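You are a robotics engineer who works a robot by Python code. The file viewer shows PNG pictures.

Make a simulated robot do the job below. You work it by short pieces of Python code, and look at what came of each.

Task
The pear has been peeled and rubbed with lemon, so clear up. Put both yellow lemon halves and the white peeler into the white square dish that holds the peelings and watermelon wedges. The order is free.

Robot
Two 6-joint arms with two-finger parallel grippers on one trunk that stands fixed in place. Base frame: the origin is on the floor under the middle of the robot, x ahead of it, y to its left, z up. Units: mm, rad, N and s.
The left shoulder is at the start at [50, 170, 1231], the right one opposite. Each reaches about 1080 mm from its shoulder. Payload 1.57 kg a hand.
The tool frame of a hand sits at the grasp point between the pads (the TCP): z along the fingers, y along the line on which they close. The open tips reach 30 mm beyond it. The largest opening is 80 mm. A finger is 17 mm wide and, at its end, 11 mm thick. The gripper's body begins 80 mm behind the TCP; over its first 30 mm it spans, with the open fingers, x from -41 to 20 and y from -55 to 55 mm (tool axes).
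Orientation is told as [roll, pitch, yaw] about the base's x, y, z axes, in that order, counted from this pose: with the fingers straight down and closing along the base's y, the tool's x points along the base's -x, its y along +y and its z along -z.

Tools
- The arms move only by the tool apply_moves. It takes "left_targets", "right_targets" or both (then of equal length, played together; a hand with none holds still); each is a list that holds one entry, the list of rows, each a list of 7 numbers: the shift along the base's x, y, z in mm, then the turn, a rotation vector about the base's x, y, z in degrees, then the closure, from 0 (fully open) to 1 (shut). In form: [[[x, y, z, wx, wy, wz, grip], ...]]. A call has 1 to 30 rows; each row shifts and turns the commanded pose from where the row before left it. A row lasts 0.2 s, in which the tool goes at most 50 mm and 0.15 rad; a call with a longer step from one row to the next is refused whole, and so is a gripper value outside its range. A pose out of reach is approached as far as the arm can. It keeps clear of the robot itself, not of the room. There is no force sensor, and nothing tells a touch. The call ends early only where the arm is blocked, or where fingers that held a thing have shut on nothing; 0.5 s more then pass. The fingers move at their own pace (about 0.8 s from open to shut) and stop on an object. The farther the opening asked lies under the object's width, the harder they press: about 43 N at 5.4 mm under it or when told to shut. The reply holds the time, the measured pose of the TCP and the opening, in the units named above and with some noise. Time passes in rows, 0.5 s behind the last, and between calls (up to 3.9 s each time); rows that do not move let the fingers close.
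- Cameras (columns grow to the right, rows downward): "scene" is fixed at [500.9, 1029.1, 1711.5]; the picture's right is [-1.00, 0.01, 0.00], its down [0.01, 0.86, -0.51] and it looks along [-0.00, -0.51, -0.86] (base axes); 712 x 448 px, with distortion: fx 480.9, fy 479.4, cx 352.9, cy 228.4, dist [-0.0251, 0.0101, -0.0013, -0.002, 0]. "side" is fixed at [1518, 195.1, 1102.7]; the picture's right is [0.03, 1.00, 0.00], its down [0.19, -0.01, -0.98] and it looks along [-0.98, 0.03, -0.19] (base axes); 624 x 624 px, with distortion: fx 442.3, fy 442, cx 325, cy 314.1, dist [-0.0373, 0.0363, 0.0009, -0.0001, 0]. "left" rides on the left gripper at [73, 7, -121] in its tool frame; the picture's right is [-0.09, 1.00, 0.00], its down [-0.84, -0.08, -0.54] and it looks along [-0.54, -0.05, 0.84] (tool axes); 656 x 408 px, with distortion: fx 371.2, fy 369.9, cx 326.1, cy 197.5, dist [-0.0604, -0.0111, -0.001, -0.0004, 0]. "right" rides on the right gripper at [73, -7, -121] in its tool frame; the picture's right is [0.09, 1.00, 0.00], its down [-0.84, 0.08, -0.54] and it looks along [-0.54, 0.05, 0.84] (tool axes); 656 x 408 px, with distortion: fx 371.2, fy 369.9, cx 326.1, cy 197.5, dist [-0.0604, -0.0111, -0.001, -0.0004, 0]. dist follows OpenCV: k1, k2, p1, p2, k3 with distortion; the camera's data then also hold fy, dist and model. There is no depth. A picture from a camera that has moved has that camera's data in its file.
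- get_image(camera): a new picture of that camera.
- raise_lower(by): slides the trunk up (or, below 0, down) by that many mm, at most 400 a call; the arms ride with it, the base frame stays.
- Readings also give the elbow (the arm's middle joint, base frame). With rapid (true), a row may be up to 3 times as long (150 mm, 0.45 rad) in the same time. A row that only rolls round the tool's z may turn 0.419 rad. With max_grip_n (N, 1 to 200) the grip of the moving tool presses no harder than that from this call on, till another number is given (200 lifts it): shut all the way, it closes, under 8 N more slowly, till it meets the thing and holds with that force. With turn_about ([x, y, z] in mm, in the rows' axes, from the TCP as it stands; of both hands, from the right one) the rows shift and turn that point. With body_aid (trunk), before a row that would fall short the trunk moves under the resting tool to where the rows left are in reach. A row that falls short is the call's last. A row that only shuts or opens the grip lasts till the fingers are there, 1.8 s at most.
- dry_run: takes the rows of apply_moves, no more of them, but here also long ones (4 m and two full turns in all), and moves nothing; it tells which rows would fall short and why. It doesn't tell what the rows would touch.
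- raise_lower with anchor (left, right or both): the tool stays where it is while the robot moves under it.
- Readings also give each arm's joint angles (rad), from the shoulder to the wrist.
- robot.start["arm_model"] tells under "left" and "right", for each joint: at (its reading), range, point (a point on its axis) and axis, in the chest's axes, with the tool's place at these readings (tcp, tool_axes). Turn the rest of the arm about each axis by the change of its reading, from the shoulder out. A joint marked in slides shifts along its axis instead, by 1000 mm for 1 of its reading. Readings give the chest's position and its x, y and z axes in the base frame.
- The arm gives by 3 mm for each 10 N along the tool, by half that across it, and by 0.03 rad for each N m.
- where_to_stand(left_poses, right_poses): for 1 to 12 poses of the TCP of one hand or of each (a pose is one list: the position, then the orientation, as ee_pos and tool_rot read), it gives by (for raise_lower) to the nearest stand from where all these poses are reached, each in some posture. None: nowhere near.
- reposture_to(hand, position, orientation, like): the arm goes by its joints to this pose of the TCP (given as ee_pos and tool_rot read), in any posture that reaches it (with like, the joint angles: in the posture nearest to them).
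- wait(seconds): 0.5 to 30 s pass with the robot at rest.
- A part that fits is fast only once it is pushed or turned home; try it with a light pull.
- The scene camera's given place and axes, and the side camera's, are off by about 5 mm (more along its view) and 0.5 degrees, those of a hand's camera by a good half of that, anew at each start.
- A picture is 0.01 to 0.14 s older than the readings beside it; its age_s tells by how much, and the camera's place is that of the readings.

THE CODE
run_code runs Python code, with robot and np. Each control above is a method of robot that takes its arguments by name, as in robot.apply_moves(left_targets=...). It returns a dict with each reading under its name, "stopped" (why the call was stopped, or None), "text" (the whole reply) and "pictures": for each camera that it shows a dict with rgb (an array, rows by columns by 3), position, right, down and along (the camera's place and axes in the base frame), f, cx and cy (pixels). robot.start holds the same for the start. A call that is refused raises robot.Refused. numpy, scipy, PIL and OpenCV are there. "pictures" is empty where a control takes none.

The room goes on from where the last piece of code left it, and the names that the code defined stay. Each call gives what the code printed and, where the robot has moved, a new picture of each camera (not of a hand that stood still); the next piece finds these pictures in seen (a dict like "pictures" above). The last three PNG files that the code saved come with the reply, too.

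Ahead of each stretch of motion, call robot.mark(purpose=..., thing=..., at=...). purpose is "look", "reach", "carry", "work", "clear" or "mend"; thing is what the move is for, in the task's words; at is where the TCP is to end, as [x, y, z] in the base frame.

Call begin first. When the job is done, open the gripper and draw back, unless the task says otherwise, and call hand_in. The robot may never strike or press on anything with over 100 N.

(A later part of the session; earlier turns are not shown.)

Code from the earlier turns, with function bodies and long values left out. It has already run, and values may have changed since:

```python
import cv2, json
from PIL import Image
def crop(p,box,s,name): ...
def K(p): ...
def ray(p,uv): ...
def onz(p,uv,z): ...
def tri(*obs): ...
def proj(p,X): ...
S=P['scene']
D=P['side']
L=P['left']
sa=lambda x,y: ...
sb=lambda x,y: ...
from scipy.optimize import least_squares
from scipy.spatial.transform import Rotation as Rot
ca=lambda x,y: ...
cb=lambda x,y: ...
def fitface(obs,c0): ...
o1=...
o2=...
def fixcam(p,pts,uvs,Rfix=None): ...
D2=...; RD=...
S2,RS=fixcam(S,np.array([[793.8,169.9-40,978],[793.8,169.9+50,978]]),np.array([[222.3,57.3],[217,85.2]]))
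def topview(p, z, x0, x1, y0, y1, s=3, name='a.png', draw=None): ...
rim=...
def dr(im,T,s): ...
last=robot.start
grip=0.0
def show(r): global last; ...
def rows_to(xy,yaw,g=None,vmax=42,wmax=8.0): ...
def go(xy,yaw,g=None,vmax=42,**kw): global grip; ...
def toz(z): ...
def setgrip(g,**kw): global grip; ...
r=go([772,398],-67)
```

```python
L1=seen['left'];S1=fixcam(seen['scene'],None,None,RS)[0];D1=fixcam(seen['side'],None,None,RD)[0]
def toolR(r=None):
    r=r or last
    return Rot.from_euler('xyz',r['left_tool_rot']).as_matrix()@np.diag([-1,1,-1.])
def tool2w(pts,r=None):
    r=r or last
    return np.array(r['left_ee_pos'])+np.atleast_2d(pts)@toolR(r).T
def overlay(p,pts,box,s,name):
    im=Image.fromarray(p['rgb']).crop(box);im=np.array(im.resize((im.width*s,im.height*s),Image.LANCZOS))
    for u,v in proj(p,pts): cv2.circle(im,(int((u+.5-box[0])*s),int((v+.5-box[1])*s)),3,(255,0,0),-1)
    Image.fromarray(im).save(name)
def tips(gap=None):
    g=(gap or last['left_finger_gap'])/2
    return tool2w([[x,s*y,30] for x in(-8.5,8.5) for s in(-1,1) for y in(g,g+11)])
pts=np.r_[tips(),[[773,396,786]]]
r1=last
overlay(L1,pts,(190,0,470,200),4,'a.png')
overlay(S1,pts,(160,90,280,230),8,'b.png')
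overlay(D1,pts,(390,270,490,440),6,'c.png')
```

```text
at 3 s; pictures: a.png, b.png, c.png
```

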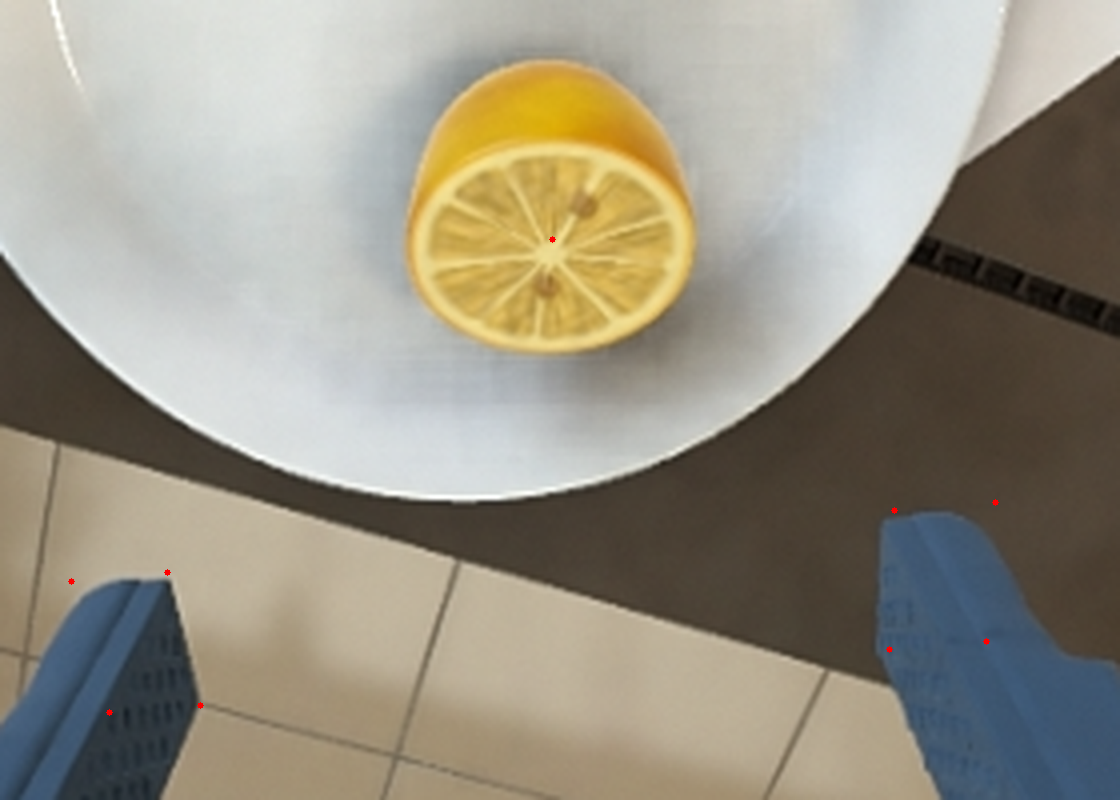

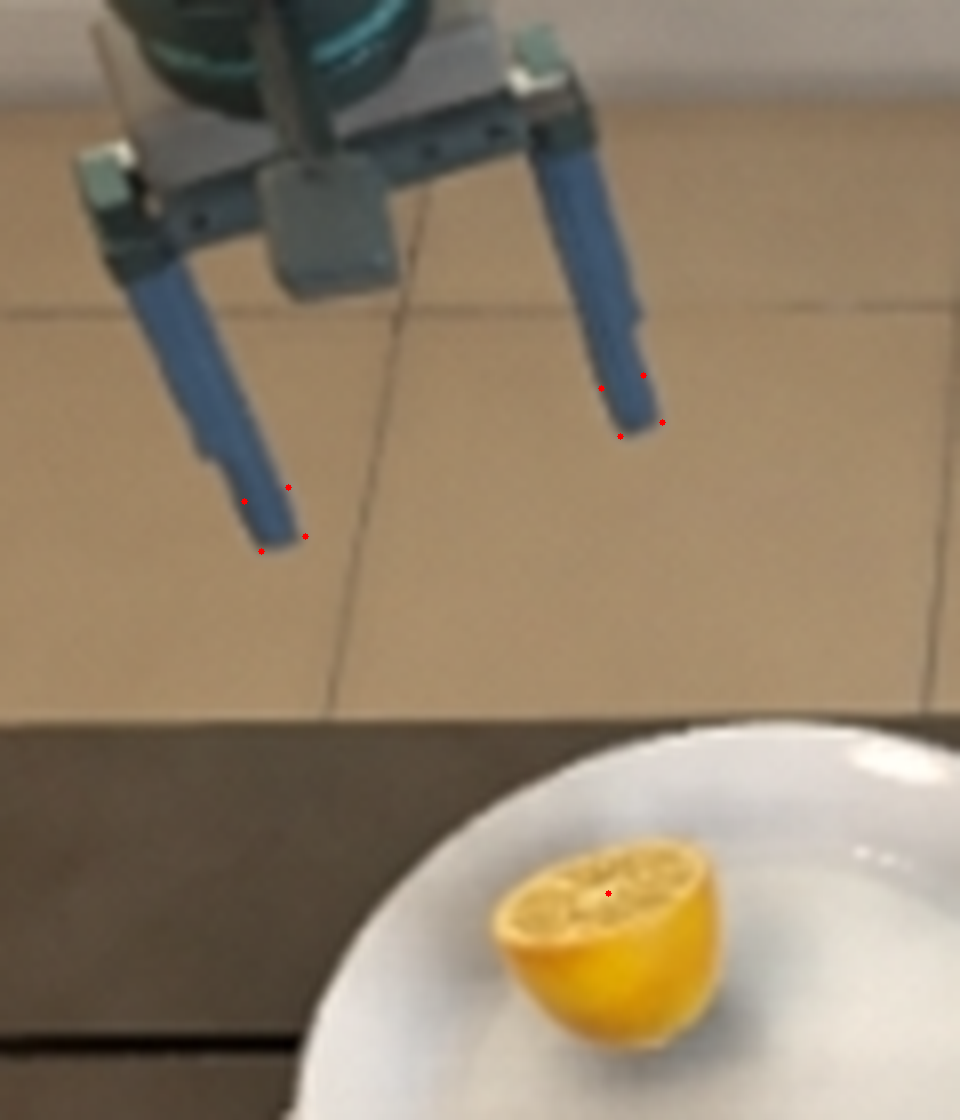

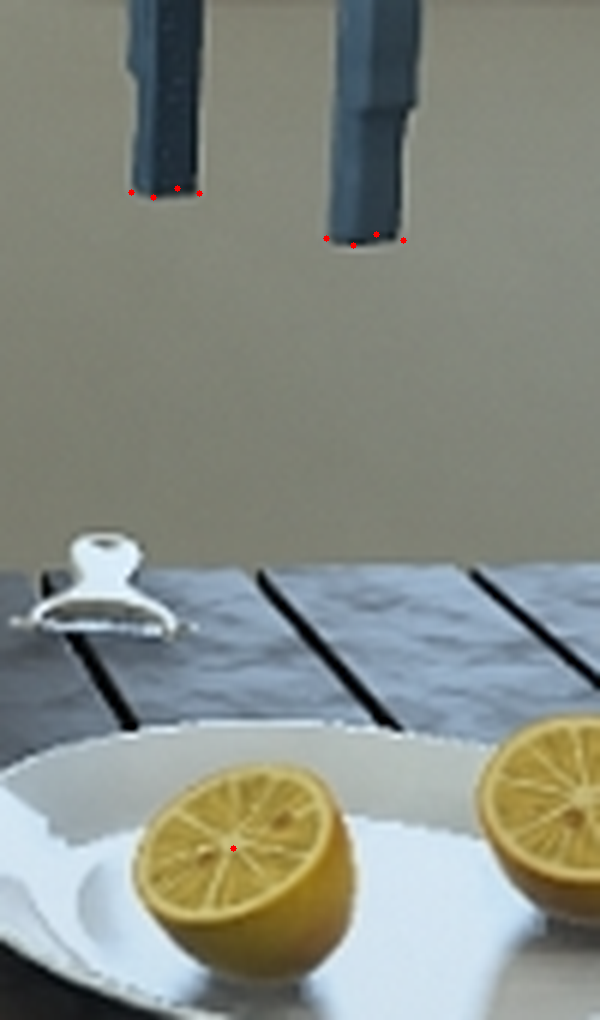

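```python
r=toz(794)
```

```text
t 6.0 pos [770.8, 397.2, 795.1] rot [ -0.1  -0.1 -66.9] gap 80.1 stopped None
at 6 s; pictures: scene, right, left, side
```

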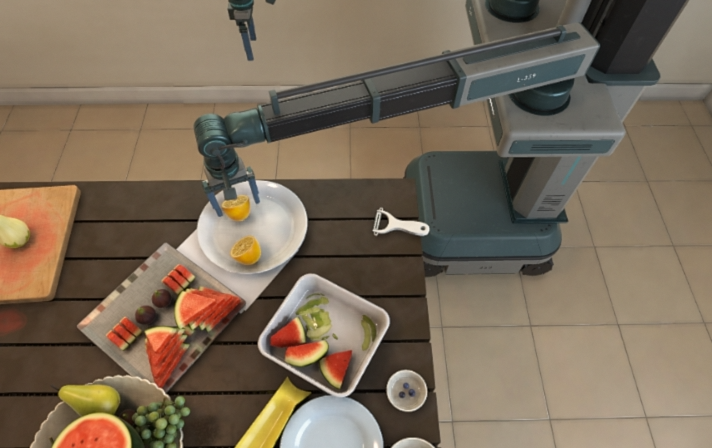

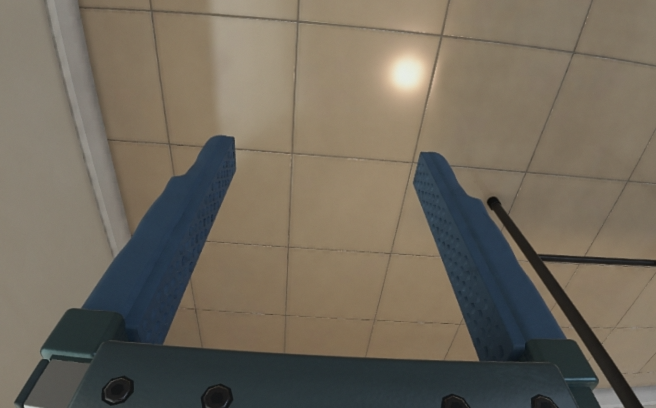

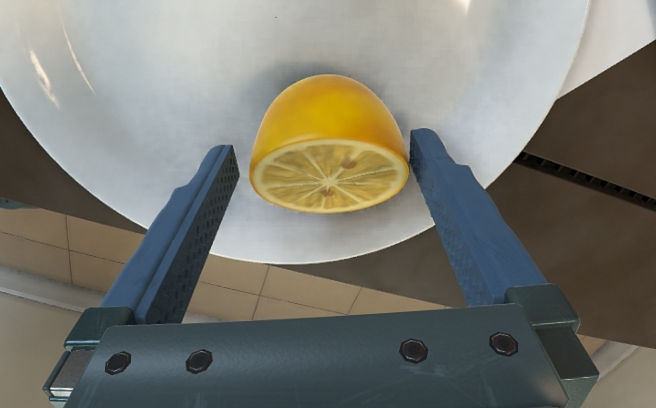

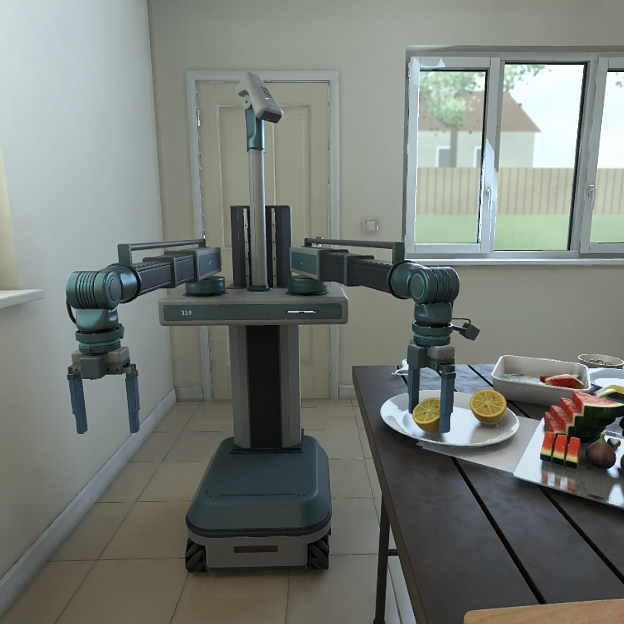

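```python
L2=seen['left']
c1=tri((L2,(328,182)),(L1,(190+548/4-.5,252/4-.5)),(D2,cb(265,305)))
print(c1,(c1[0]-last['left_ee_pos'])@toolR())
r=setgrip(1.0,max_grip_n=15)
```

```text
(array([772.4, 394.7, 787.5]), [np.float64(0.9), np.float64(1.2), np.float64(0.5)]) [-2.91239364  0.50425185  7.6048467 ]
t 8.1 pos [771.1, 397.4, 795.1] rot [  0.1   0.1 -66.9] gap 62.3 stopped None
at 8 s; pictures: scene, left, side
```

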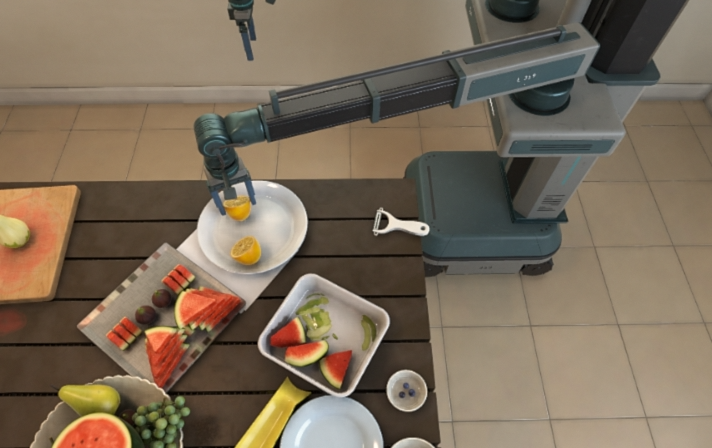

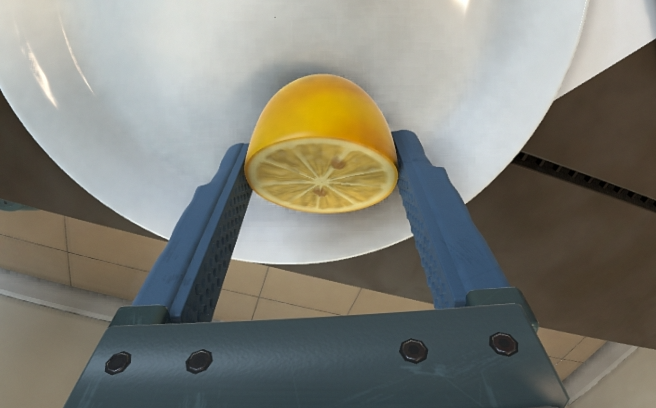

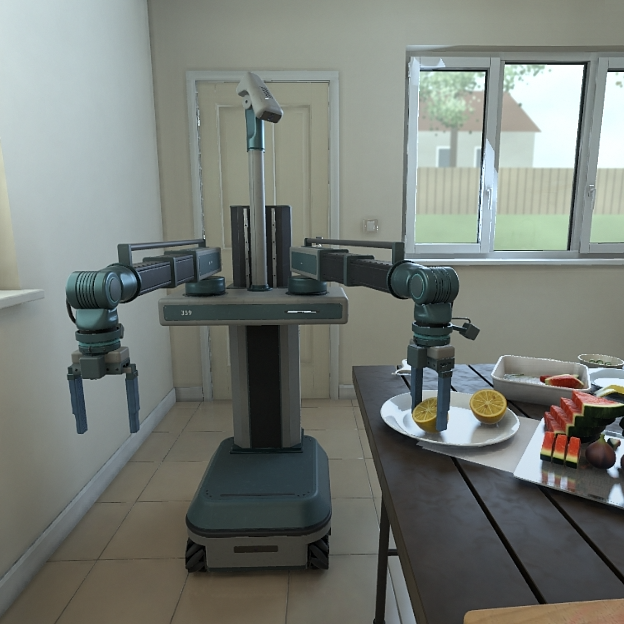

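```python
robot.mark(purpose='carry',thing='first lemon half',at=[501,694,796])
r=toz(875)
if r['left_finger_gap']>55: r=go([501,694],-72)
```

```text
t 9.5 pos [770.5, 399.6, 874.5] rot [ -0.3   0.1 -66.9] gap 61.6 stopped None
t 13.1 pos [501.8, 693.0, 874.4] rot [  0.1  -0.1 -72.3] gap 61.6 stopped None
at 13 s; pictures: scene, right, left, side
```

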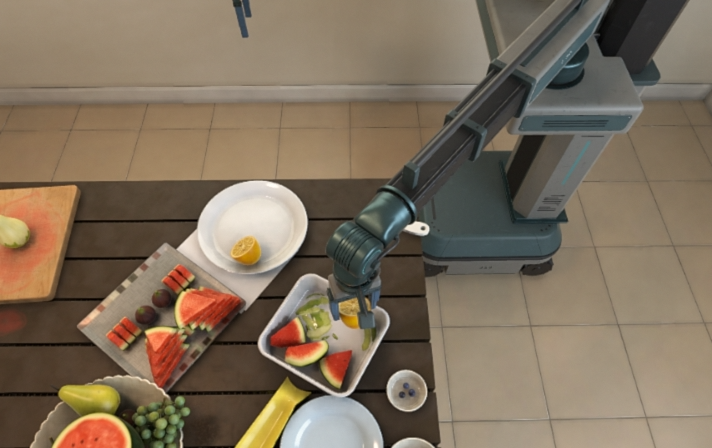

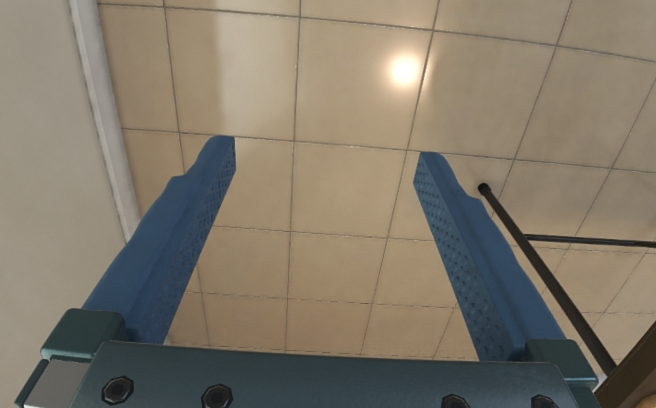

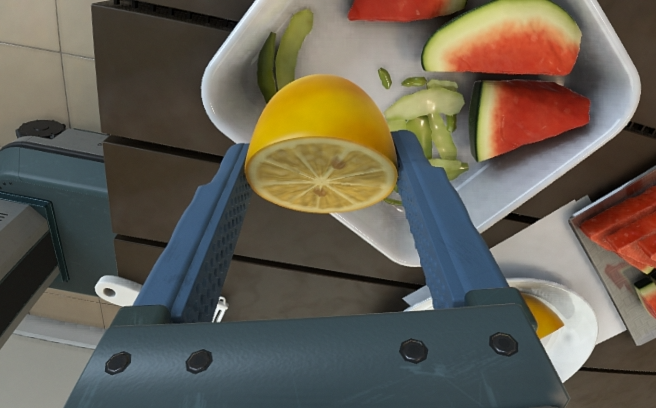

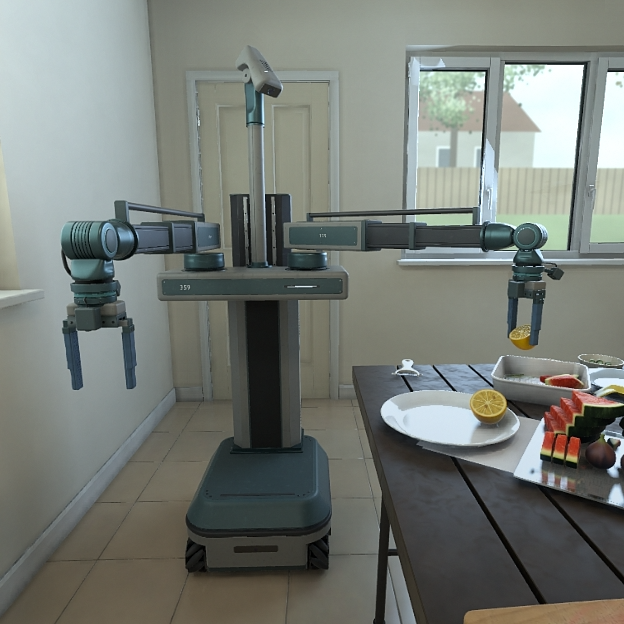

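```python
L3=seen['left'];D3=fixcam(seen['side'],None,None,RD)[0]
tp=tips(80).copy();tp[:,2]=790
overlay(L3,np.r_[np.array(rim),tp],(190,0,656,280),3,'a.png')
overlay(D3,np.r_[tips(),tool2w([[0,0,50]])],(480,310,600,410),8,'b.png')
crop(S,(255,265,400,400),8,'c.png')
```

```text
at 13 s; pictures: a.png, b.png, c.png
```

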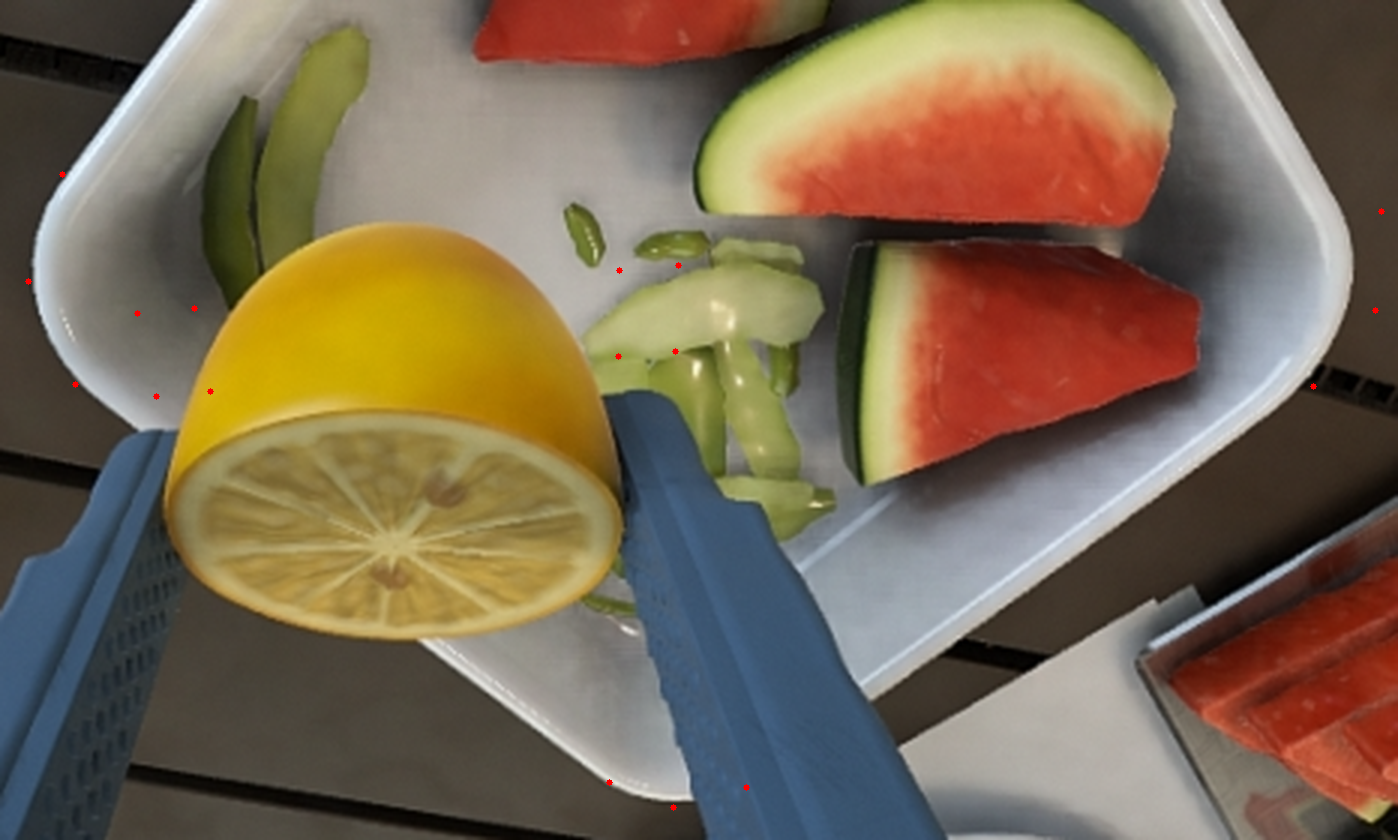

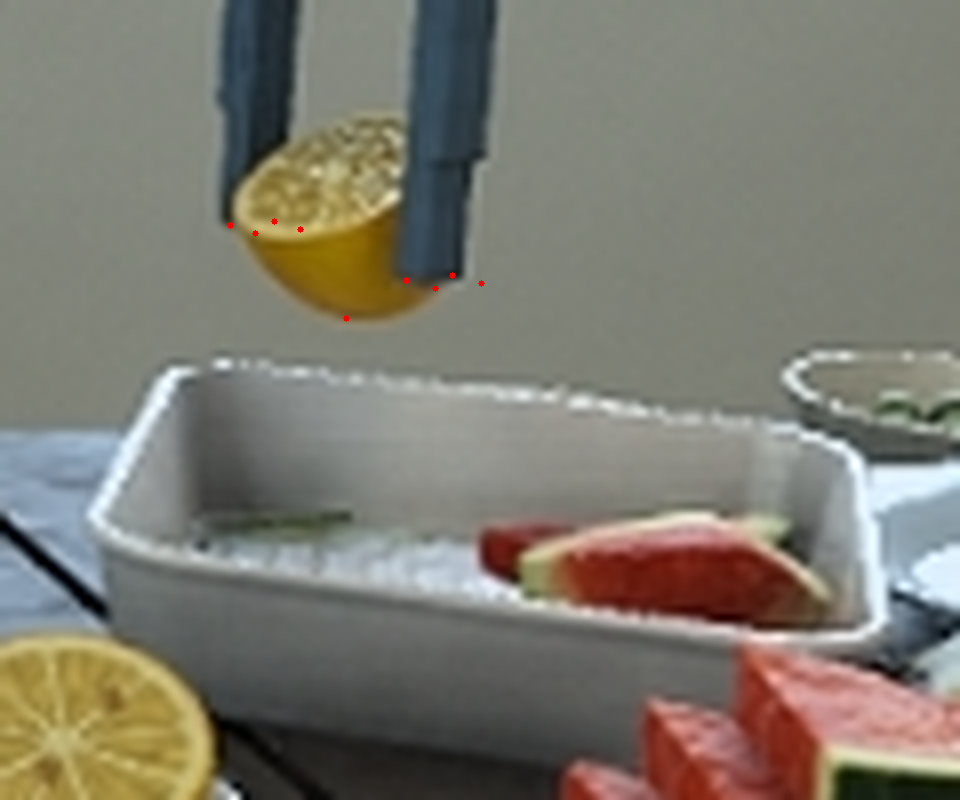

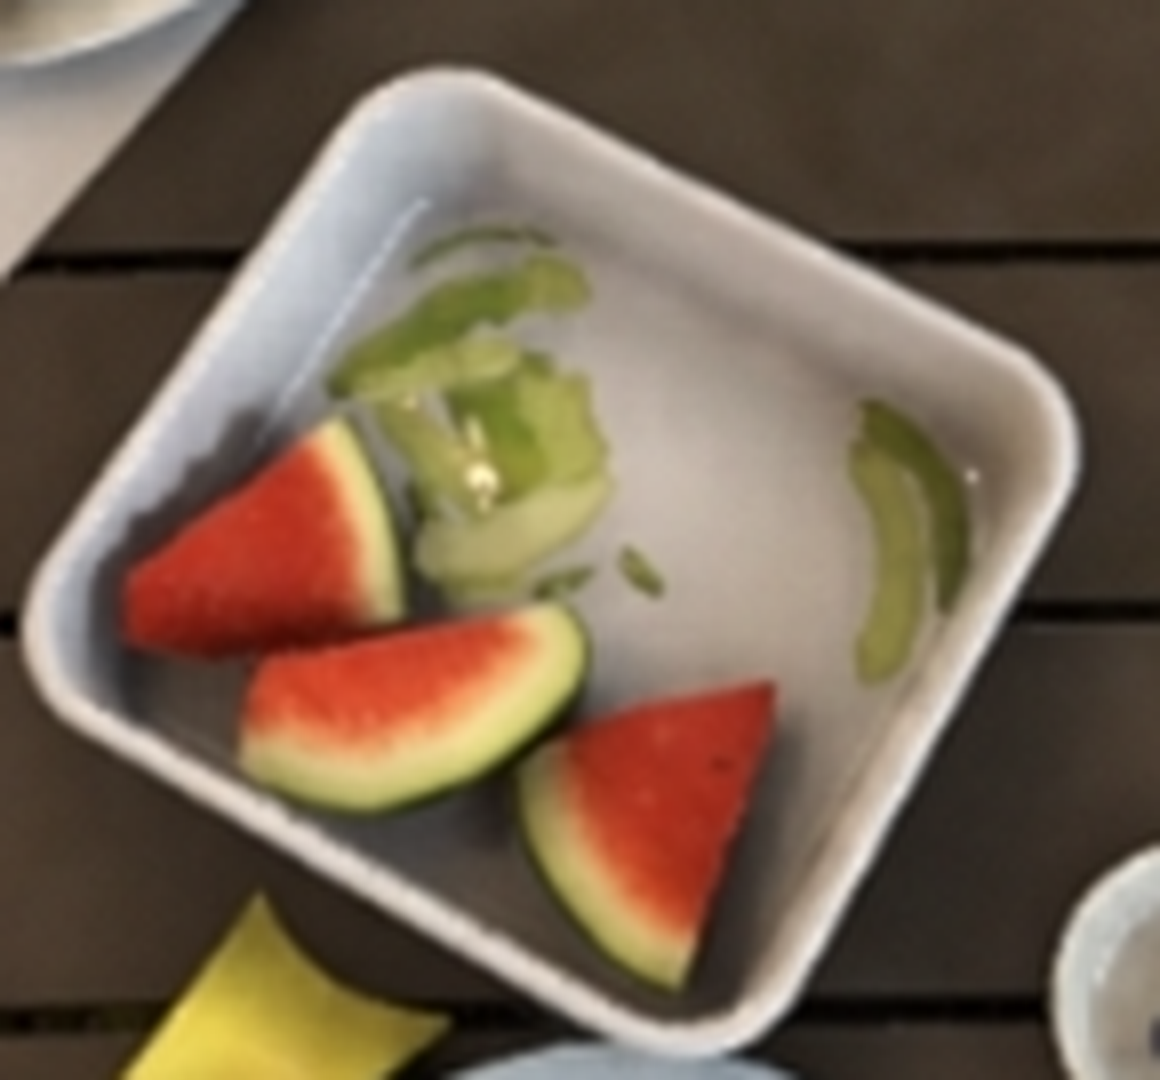

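```python
la=lambda x,y:(190+x/3-.5,y/3-.5); db=lambda x,y:(480+x/8-.5,310+y/8-.5); sc=lambda x,y:(255+x/8-.5,265+y/8-.5)
print('bit',tri((L3,la(584,235)),(S2,sc(642,570))))
print('peel end',tri((L3,la(352,28)),(S2,sc(875,685)),(D3,db(352,516))))
print('wedge C tip top',tri((L3,la(475,52)),(S2,sc(775,683)),(D3,db(480,530))))
print('wedge C tip bottom',tri((L3,la(480,60)),(S2,sc(775,683)),(D3,db(482,570))))
print('wedge B end',tri((L3,la(705,208)),(S2,sc(555,603)),(D3,db(522,560))))
print('rim corner',tri((L3,la(37,260)),(S2,sc(1078,445)),(D3,db(200,366))))
print('rim corner',tri((L3,la(1350,270)),(S2,sc(25,630)),(D3,db(810,642))))
print('rim corner',tri((L3,la(670,798)),(S2,sc(445,68)),(D3,db(92,520))))
for z in(738,742):print('seam end',z,onz(L3,(108,136),z),onz(S2,sa(984,543),z),onz(L3,(116,236),z),onz(S2,sa(968,380),z))
```

```text
bit (array([540.1, 706. , 738.4]), [np.float64(0.3), np.float64(0.3)])
peel end (array([475.9, 731.1, 747.4]), [np.float64(8.2), np.float64(9.1), np.float64(17.3)])
wedge C tip top (array([504.6, 740.2, 757.2]), [np.float64(0.2), np.float64(1.8), np.float64(1.9)])
wedge C tip bottom (array([506.4, 738.3, 746. ]), [np.float64(0.6), np.float64(0.7), np.float64(0.5)])
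wedge B end (array([558.5, 723.1, 766.3]), [np.float64(2.1), np.float64(2.4), np.float64(0.8)])
rim corner (array([428. , 687.6, 785.9]), [np.float64(3.4), np.float64(2.3), np.float64(5.7)])
rim corner (array([684.1, 738.7, 786.6]), [np.float64(9.1), np.float64(6.1), np.float64(7.6)])
rim corner (array([591.6, 584.8, 790. ]), [np.float64(3.3), np.float64(0.4), np.float64(3.5)])
seam end 738 [347.82241348 620.30261898 738.        ] [343.33937064 616.23800038 738.        ] [345.19123792 519.39952218 738.        ] [344.02640304 515.40151585 738.        ]
seam end 742 [349.97375672 622.54917489 742.        ] [343.98676922 617.93440304 742.        ] [347.38351738 523.21594346 742.        ] [344.67097868 517.51224409 742.        ]
at 13 s; pictures: none, as the robot has not moved
```

```python
r=toz(793)
robot.mark(purpose='clear',thing='first lemon half',at=[501,694,865])
r=setgrip(0.1)
```

```text
t 14.6 pos [502.5, 692.7, 793.5] rot [  0.2  -0.1 -72.3] gap 61.6 stopped None
t 15.5 pos [501.0, 692.1, 793.4] rot [  0.1  -0.1 -72.3] gap 71.7 stopped None
at 16 s; pictures: scene, right, left, side
```

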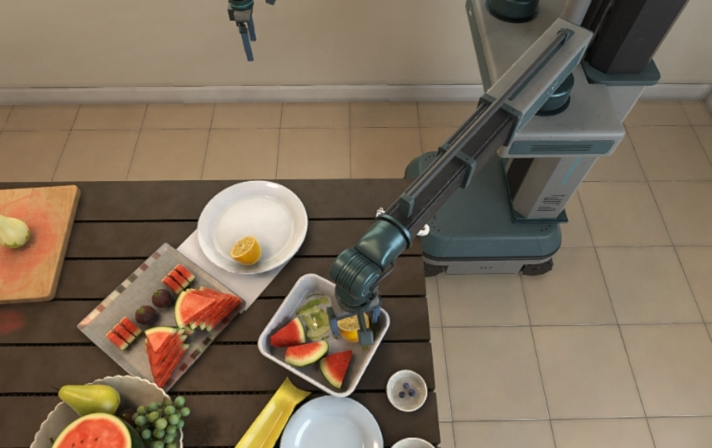

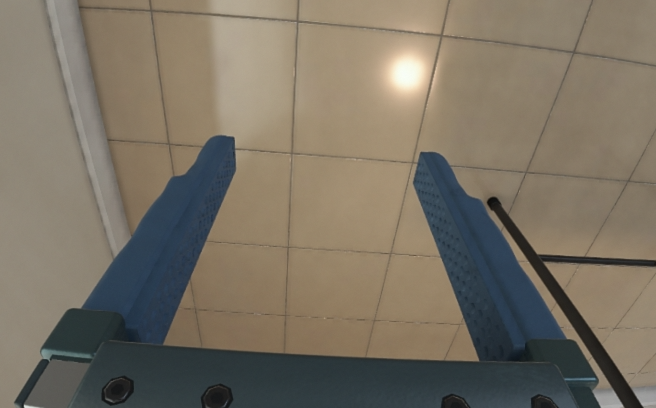

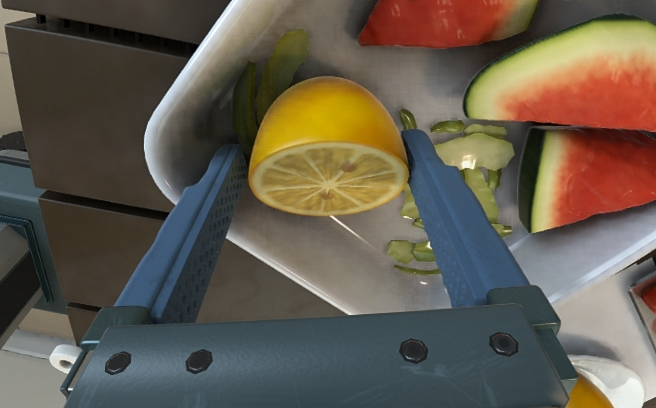

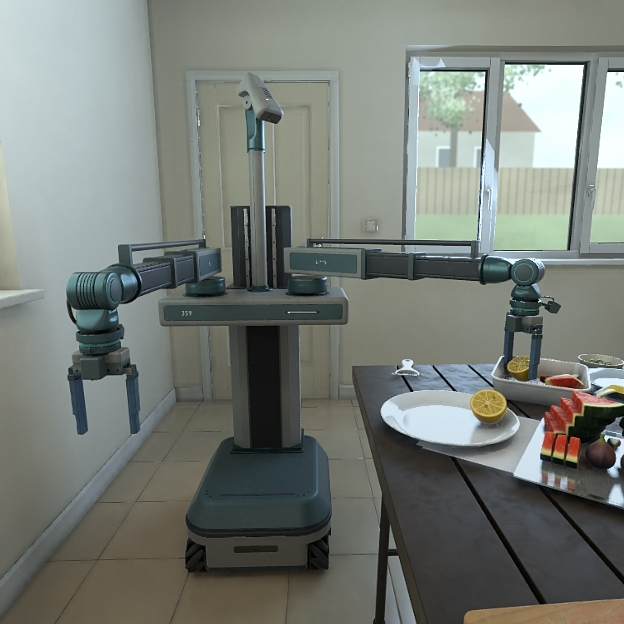

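```python
r=toz(862)
robot.mark(purpose='reach',thing='second lemon half',at=[742,516,796])
r=go([742.5,515.5],-33,g=0)
L4=robot.get_image(camera='left')['pictures']['left']
overlay(L4,np.r_[tips(),[[744.5,514,789]]],(190,0,470,200),4,'a.png')
```

```text
t 16.9 pos [502.0, 693.0, 862.5] rot [  0.1  -0.1 -72.3] gap 71.7 stopped None
t 19.7 pos [741.0, 514.4, 862.8] rot [ -0.2   0.3 -32.8] gap 79.7 stopped None
at 20 s; pictures: scene, right, left, side, a.png
```

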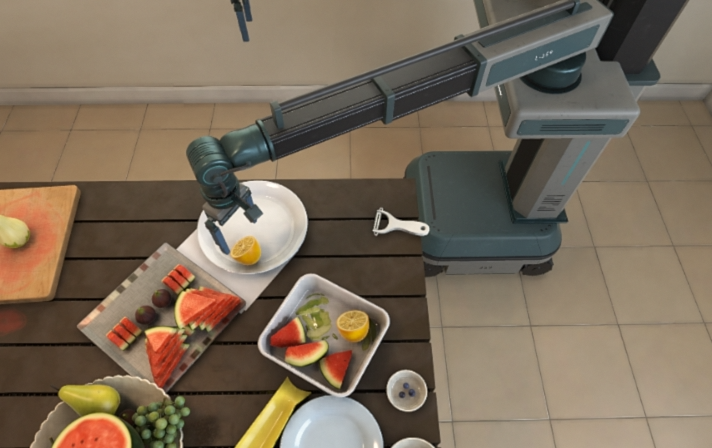

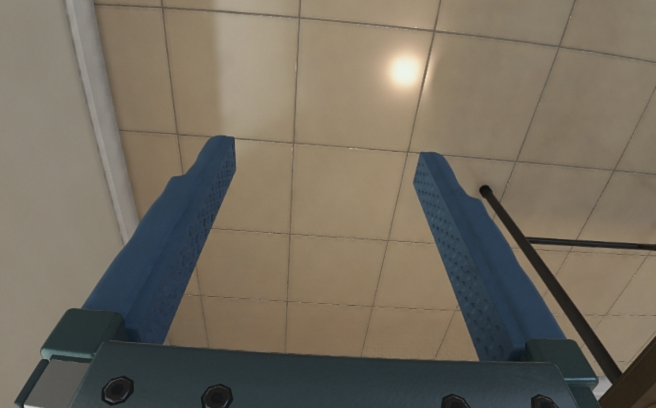

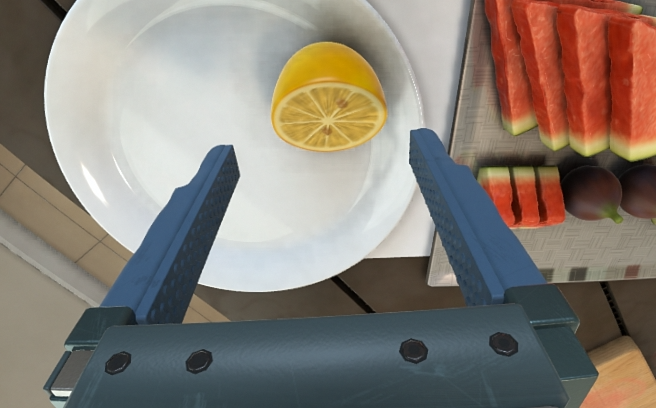

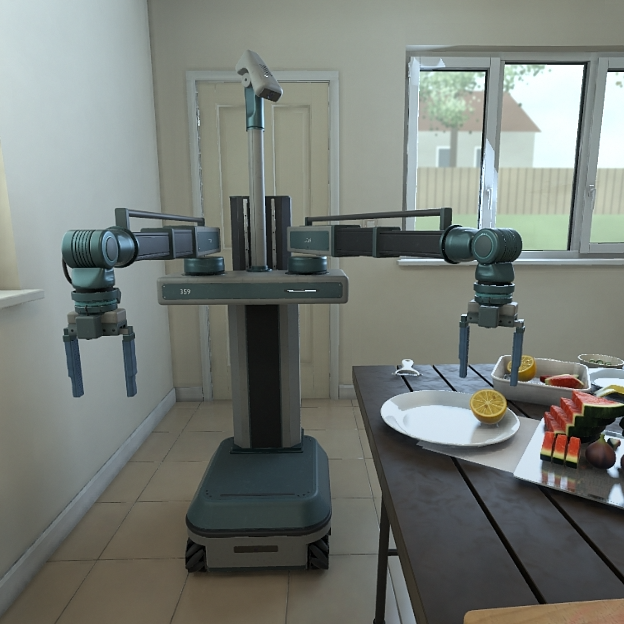

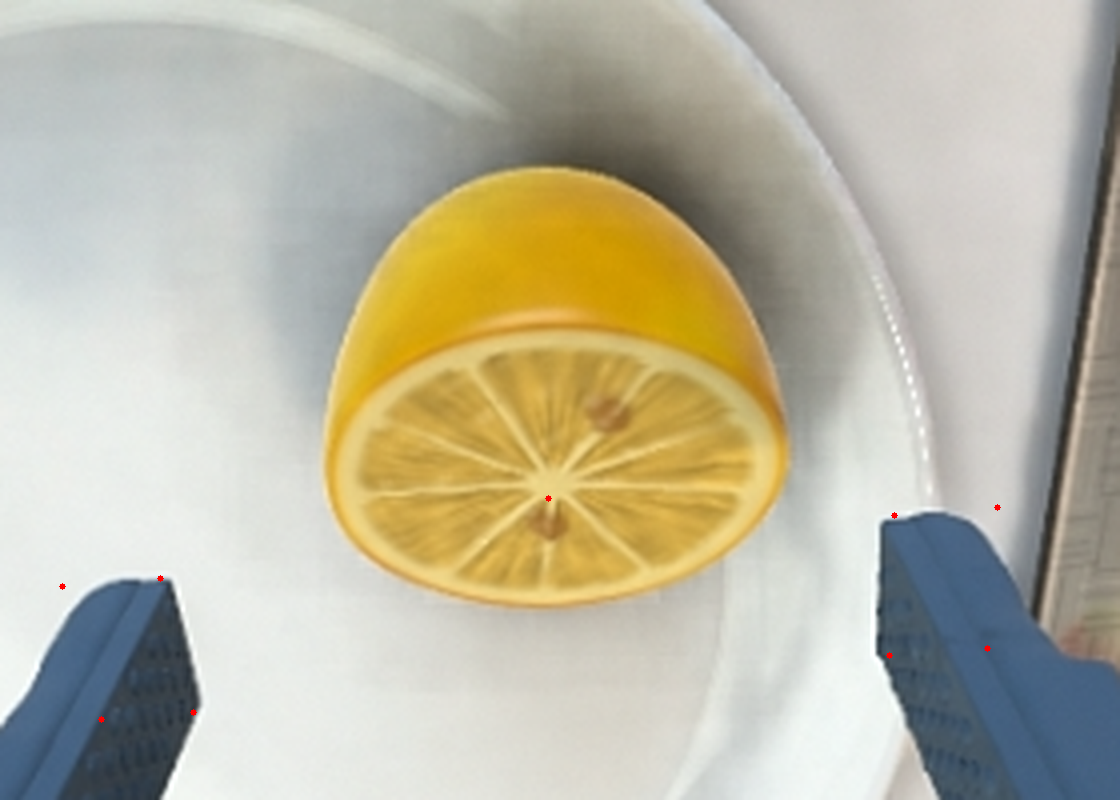

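```python
c2=tri((L4,(190+553/4-.5,484/4-.5)),(S2,ca(365,745)),(D2,cb(853,226)))
print(c2,(c2[0]-last['left_ee_pos'])@toolR())
obs=[(S2,[sa(*q) for q in[(69,285),(130,150),(310,82),(470,155),(511,255),(430,400),(265,455),(120,395)]]),
     (D2,[sb(*q) for q in[(160,322),(360,240),(718,380),(540,466),(300,425)]]),
     (L4,[(44.5,100),(243,291),(423,128),(364,0),(78,0)])]
def res(q): return [np.linalg.norm(onz(p,uv,q[2])[:2]-q[:2])-q[3] for p,l in obs for uv in l]
s=least_squares(res,[735,450,760,115],loss='soft_l1');print(s.x.round(1),np.round(s.fun,1))
```

```text
(array([743.5, 515.8, 787.9]), [np.float64(0.3), np.float64(2.4), np.float64(2.1)]) [-1.71615995  2.75644325 74.88442305]
[733.9 444.  763.9 125.6] [ 1.1  3.   0.1 -3.   2.3  2.9  2.1 -1.3  3.7  4.8 -0.6  5.9 -1.7 -4.
 -2.9 -1.7 -0.8 -3.2]
at 20 s; pictures: none, as the robot has not moved
```

```python
robot.mark(purpose='reach',thing='second lemon half',at=[741,514,798])
r=toz(797.5)
r=setgrip(1.0,max_grip_n=15)
```

```text
t 21.0 pos [741.3, 516.1, 795.0] rot [ -0.2   0.3 -32.9] gap 79.7 stopped None
t 23.1 pos [741.5, 516.2, 794.9] rot [ -0.3   0.2 -32.8] gap 62.3 stopped None
at 23 s; pictures: scene, right, left, side
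```

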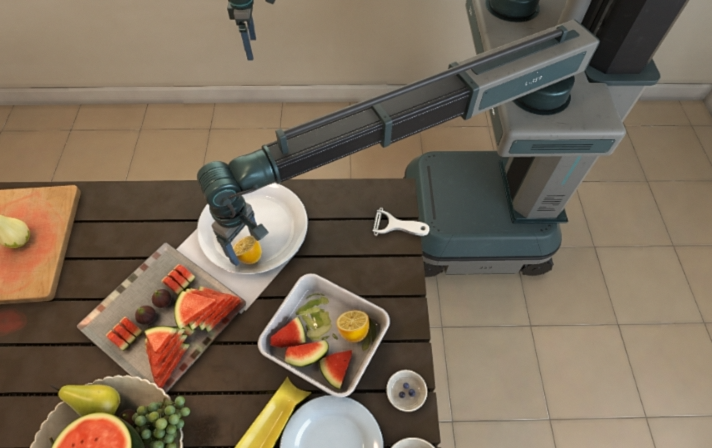

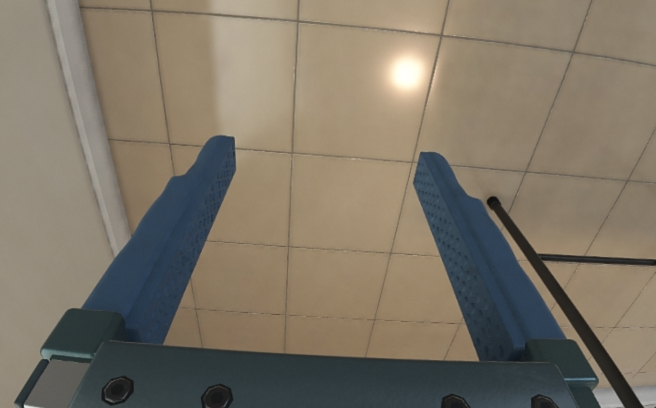

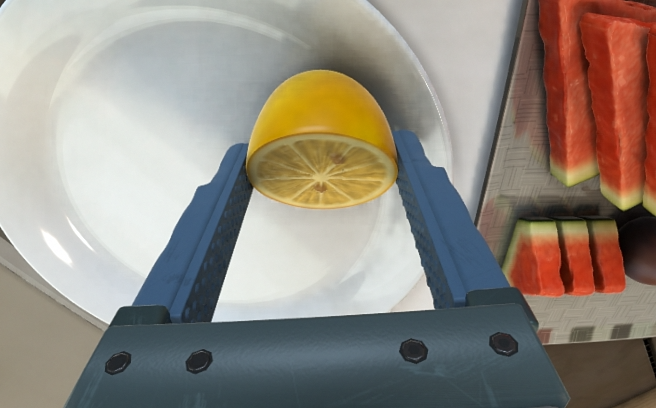

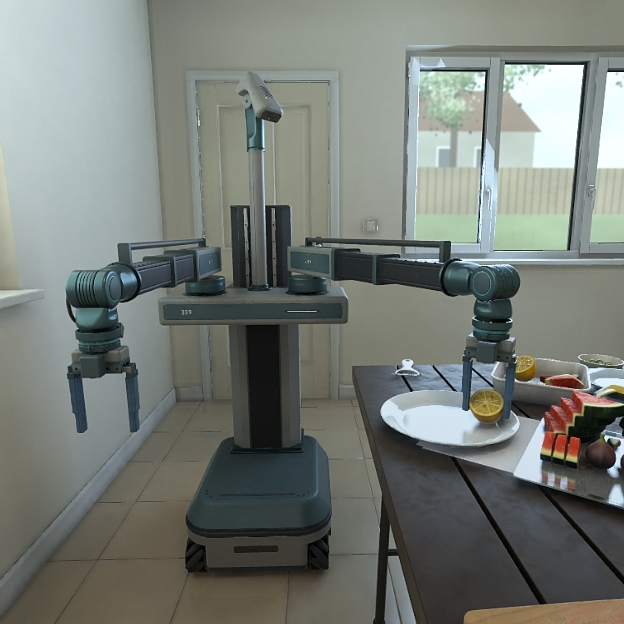

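```python
print('peel top',tri((L3,la(822,305)),(S2,sc(417,550))),tri((L3,la(585,350)),(S2,sc(608,482))))
robot.mark(purpose='carry',thing='second lemon half',at=[570,658,797])
r=toz(872)
if r['left_finger_gap']>55: r=go([570,658],12)
L5=robot.get_image(camera='left')['pictures']['left']
tp=tips(72).copy();tp[:,2]=788;tq=tp.copy();tq[:,2]=766
overlay(L5,np.r_[tp,tq],(130,0,600,280),3,'a.png')
```

```text
peel top (array([598.1, 703.3, 744.5]), [np.float64(1.4), np.float64(1.4)]) (array([550. , 678. , 730.6]), [np.float64(0.8), np.float64(0.8)])
t 24.5 pos [742.8, 514.6, 873.2] rot [ -0.1  -0.2 -33. ] gap 61.7 stopped None
t 26.9 pos [569.3, 658.8, 873.5] rot [-0.1 -0.1 12.3] gap 61.7 stopped None
at 27 s; pictures: scene, right, left, side, a.png
```

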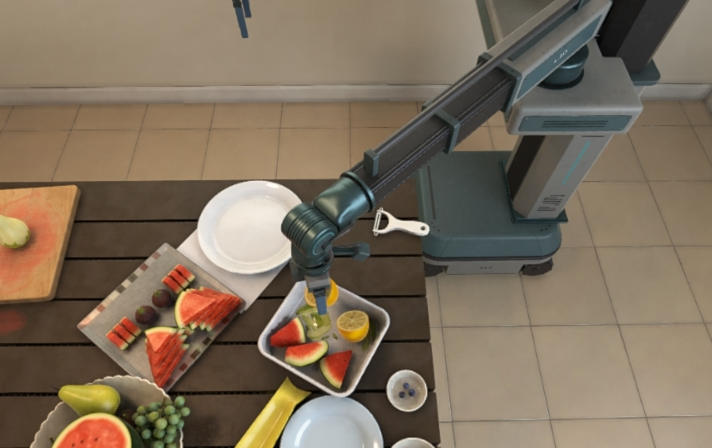

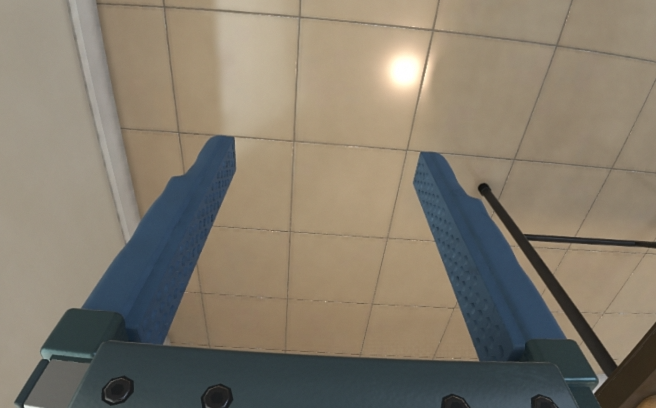

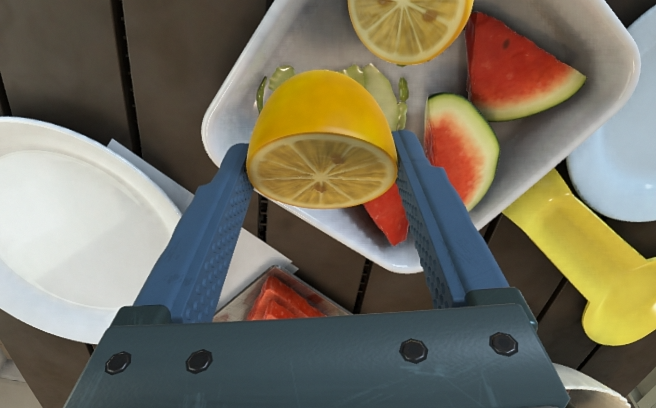

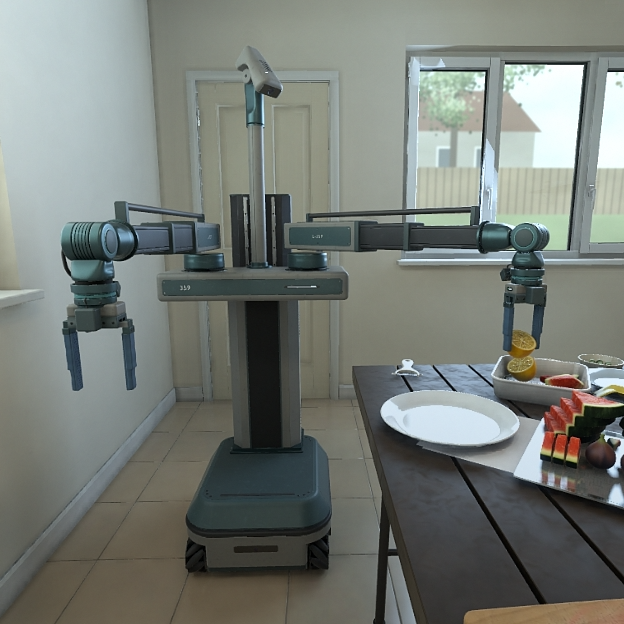

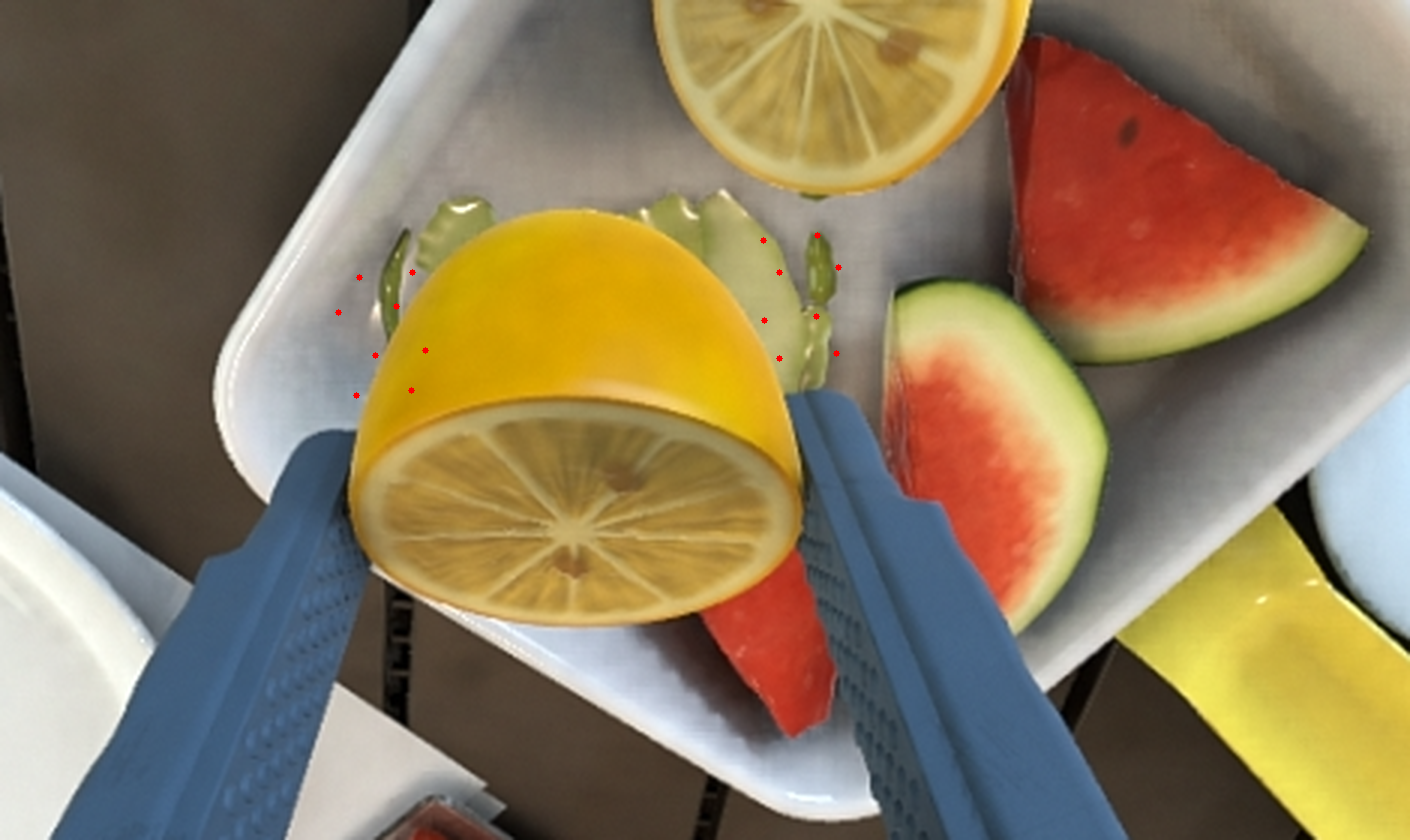

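```python
r=toz(796)
robot.mark(purpose='clear',thing='second lemon half',at=[570,658,862])
r=setgrip(0.1)
```

```text
t 28.4 pos [569.8, 658.2, 796.3] rot [-0.1  0.1 12.1] gap 61.7 stopped None
t 29.3 pos [569.7, 657.7, 796.4] rot [-0.2  0.2 12.1] gap 71.6 stopped None
at 29 s; pictures: scene, right, left, side
```

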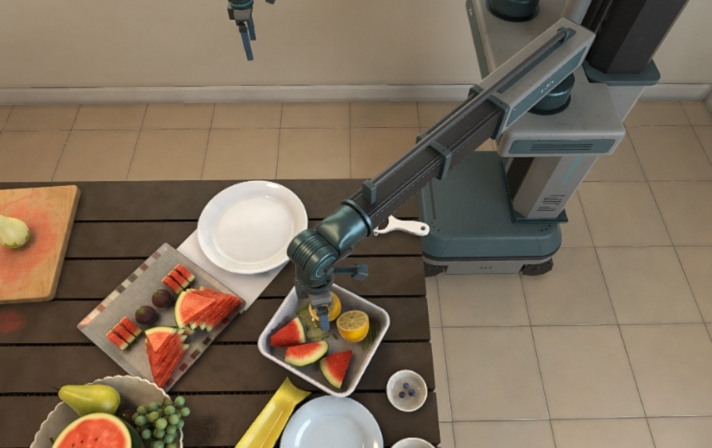

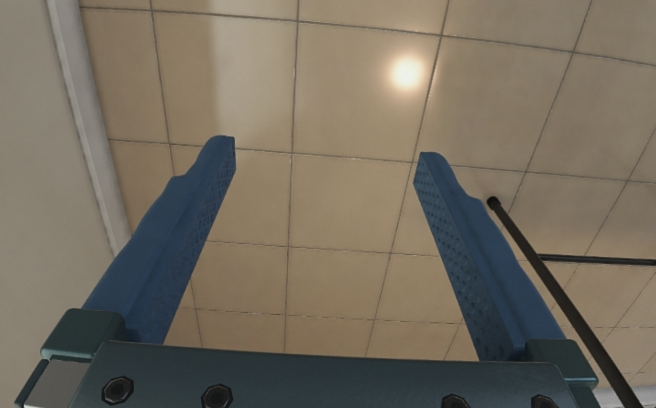

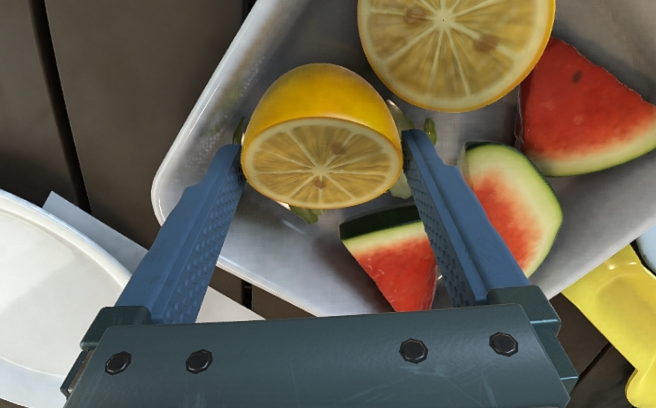

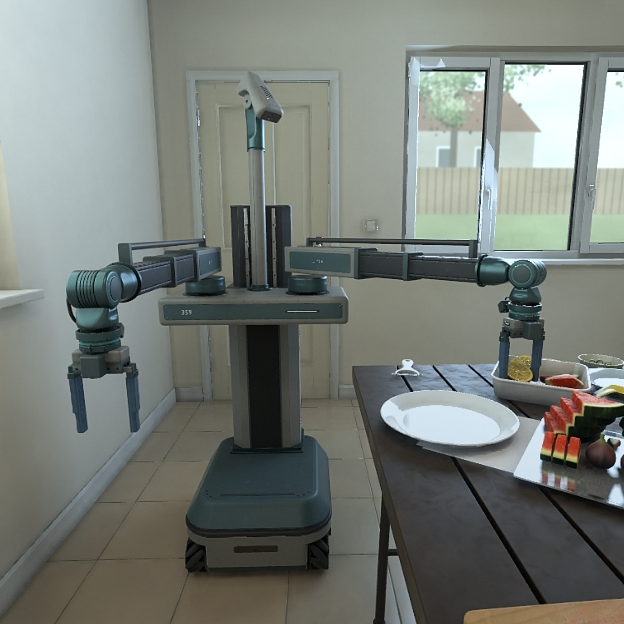

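```python
pb=lambda x,y:(360+x/12-.5,195+y/12-.5)
for nm,q in dict(neck=(455,348),n1=(470,303),n2=(445,395),w1=(700,318),w2=(670,455),hole=(757,398),end=(838,410),b1=(225,188),b2=(175,430),crotch=(345,320)).items(): print(nm,onz(S2,pb(*q),751).round(1))
print(tri((L3,(109.5,292.5)),(S2,pb(757,398)),(D2,(380+440/16-.5,350+166/16-.5))))
topview(S2,751,310,470,370,490,s=6)
```

```text
neck [396.  439.3 751. ]
n1 [392.5 428.9 751. ]
n2 [398.6 450.1 751. ]
w1 [347.6 432.9 751. ]
w2 [355.8 464.1 751. ]
hole [337.9 451.4 751. ]
end [322.3 454.3 751. ]
b1 [439.7 401.4 751. ]
b2 [451.3 457.5 751. ]
crotch [417.2 432.6 751. ]
(array([336.3, 449.9, 749.8]), [np.float64(2.7), np.float64(1.4), np.float64(3.6)])
at 29 s; pictures: a.png
```

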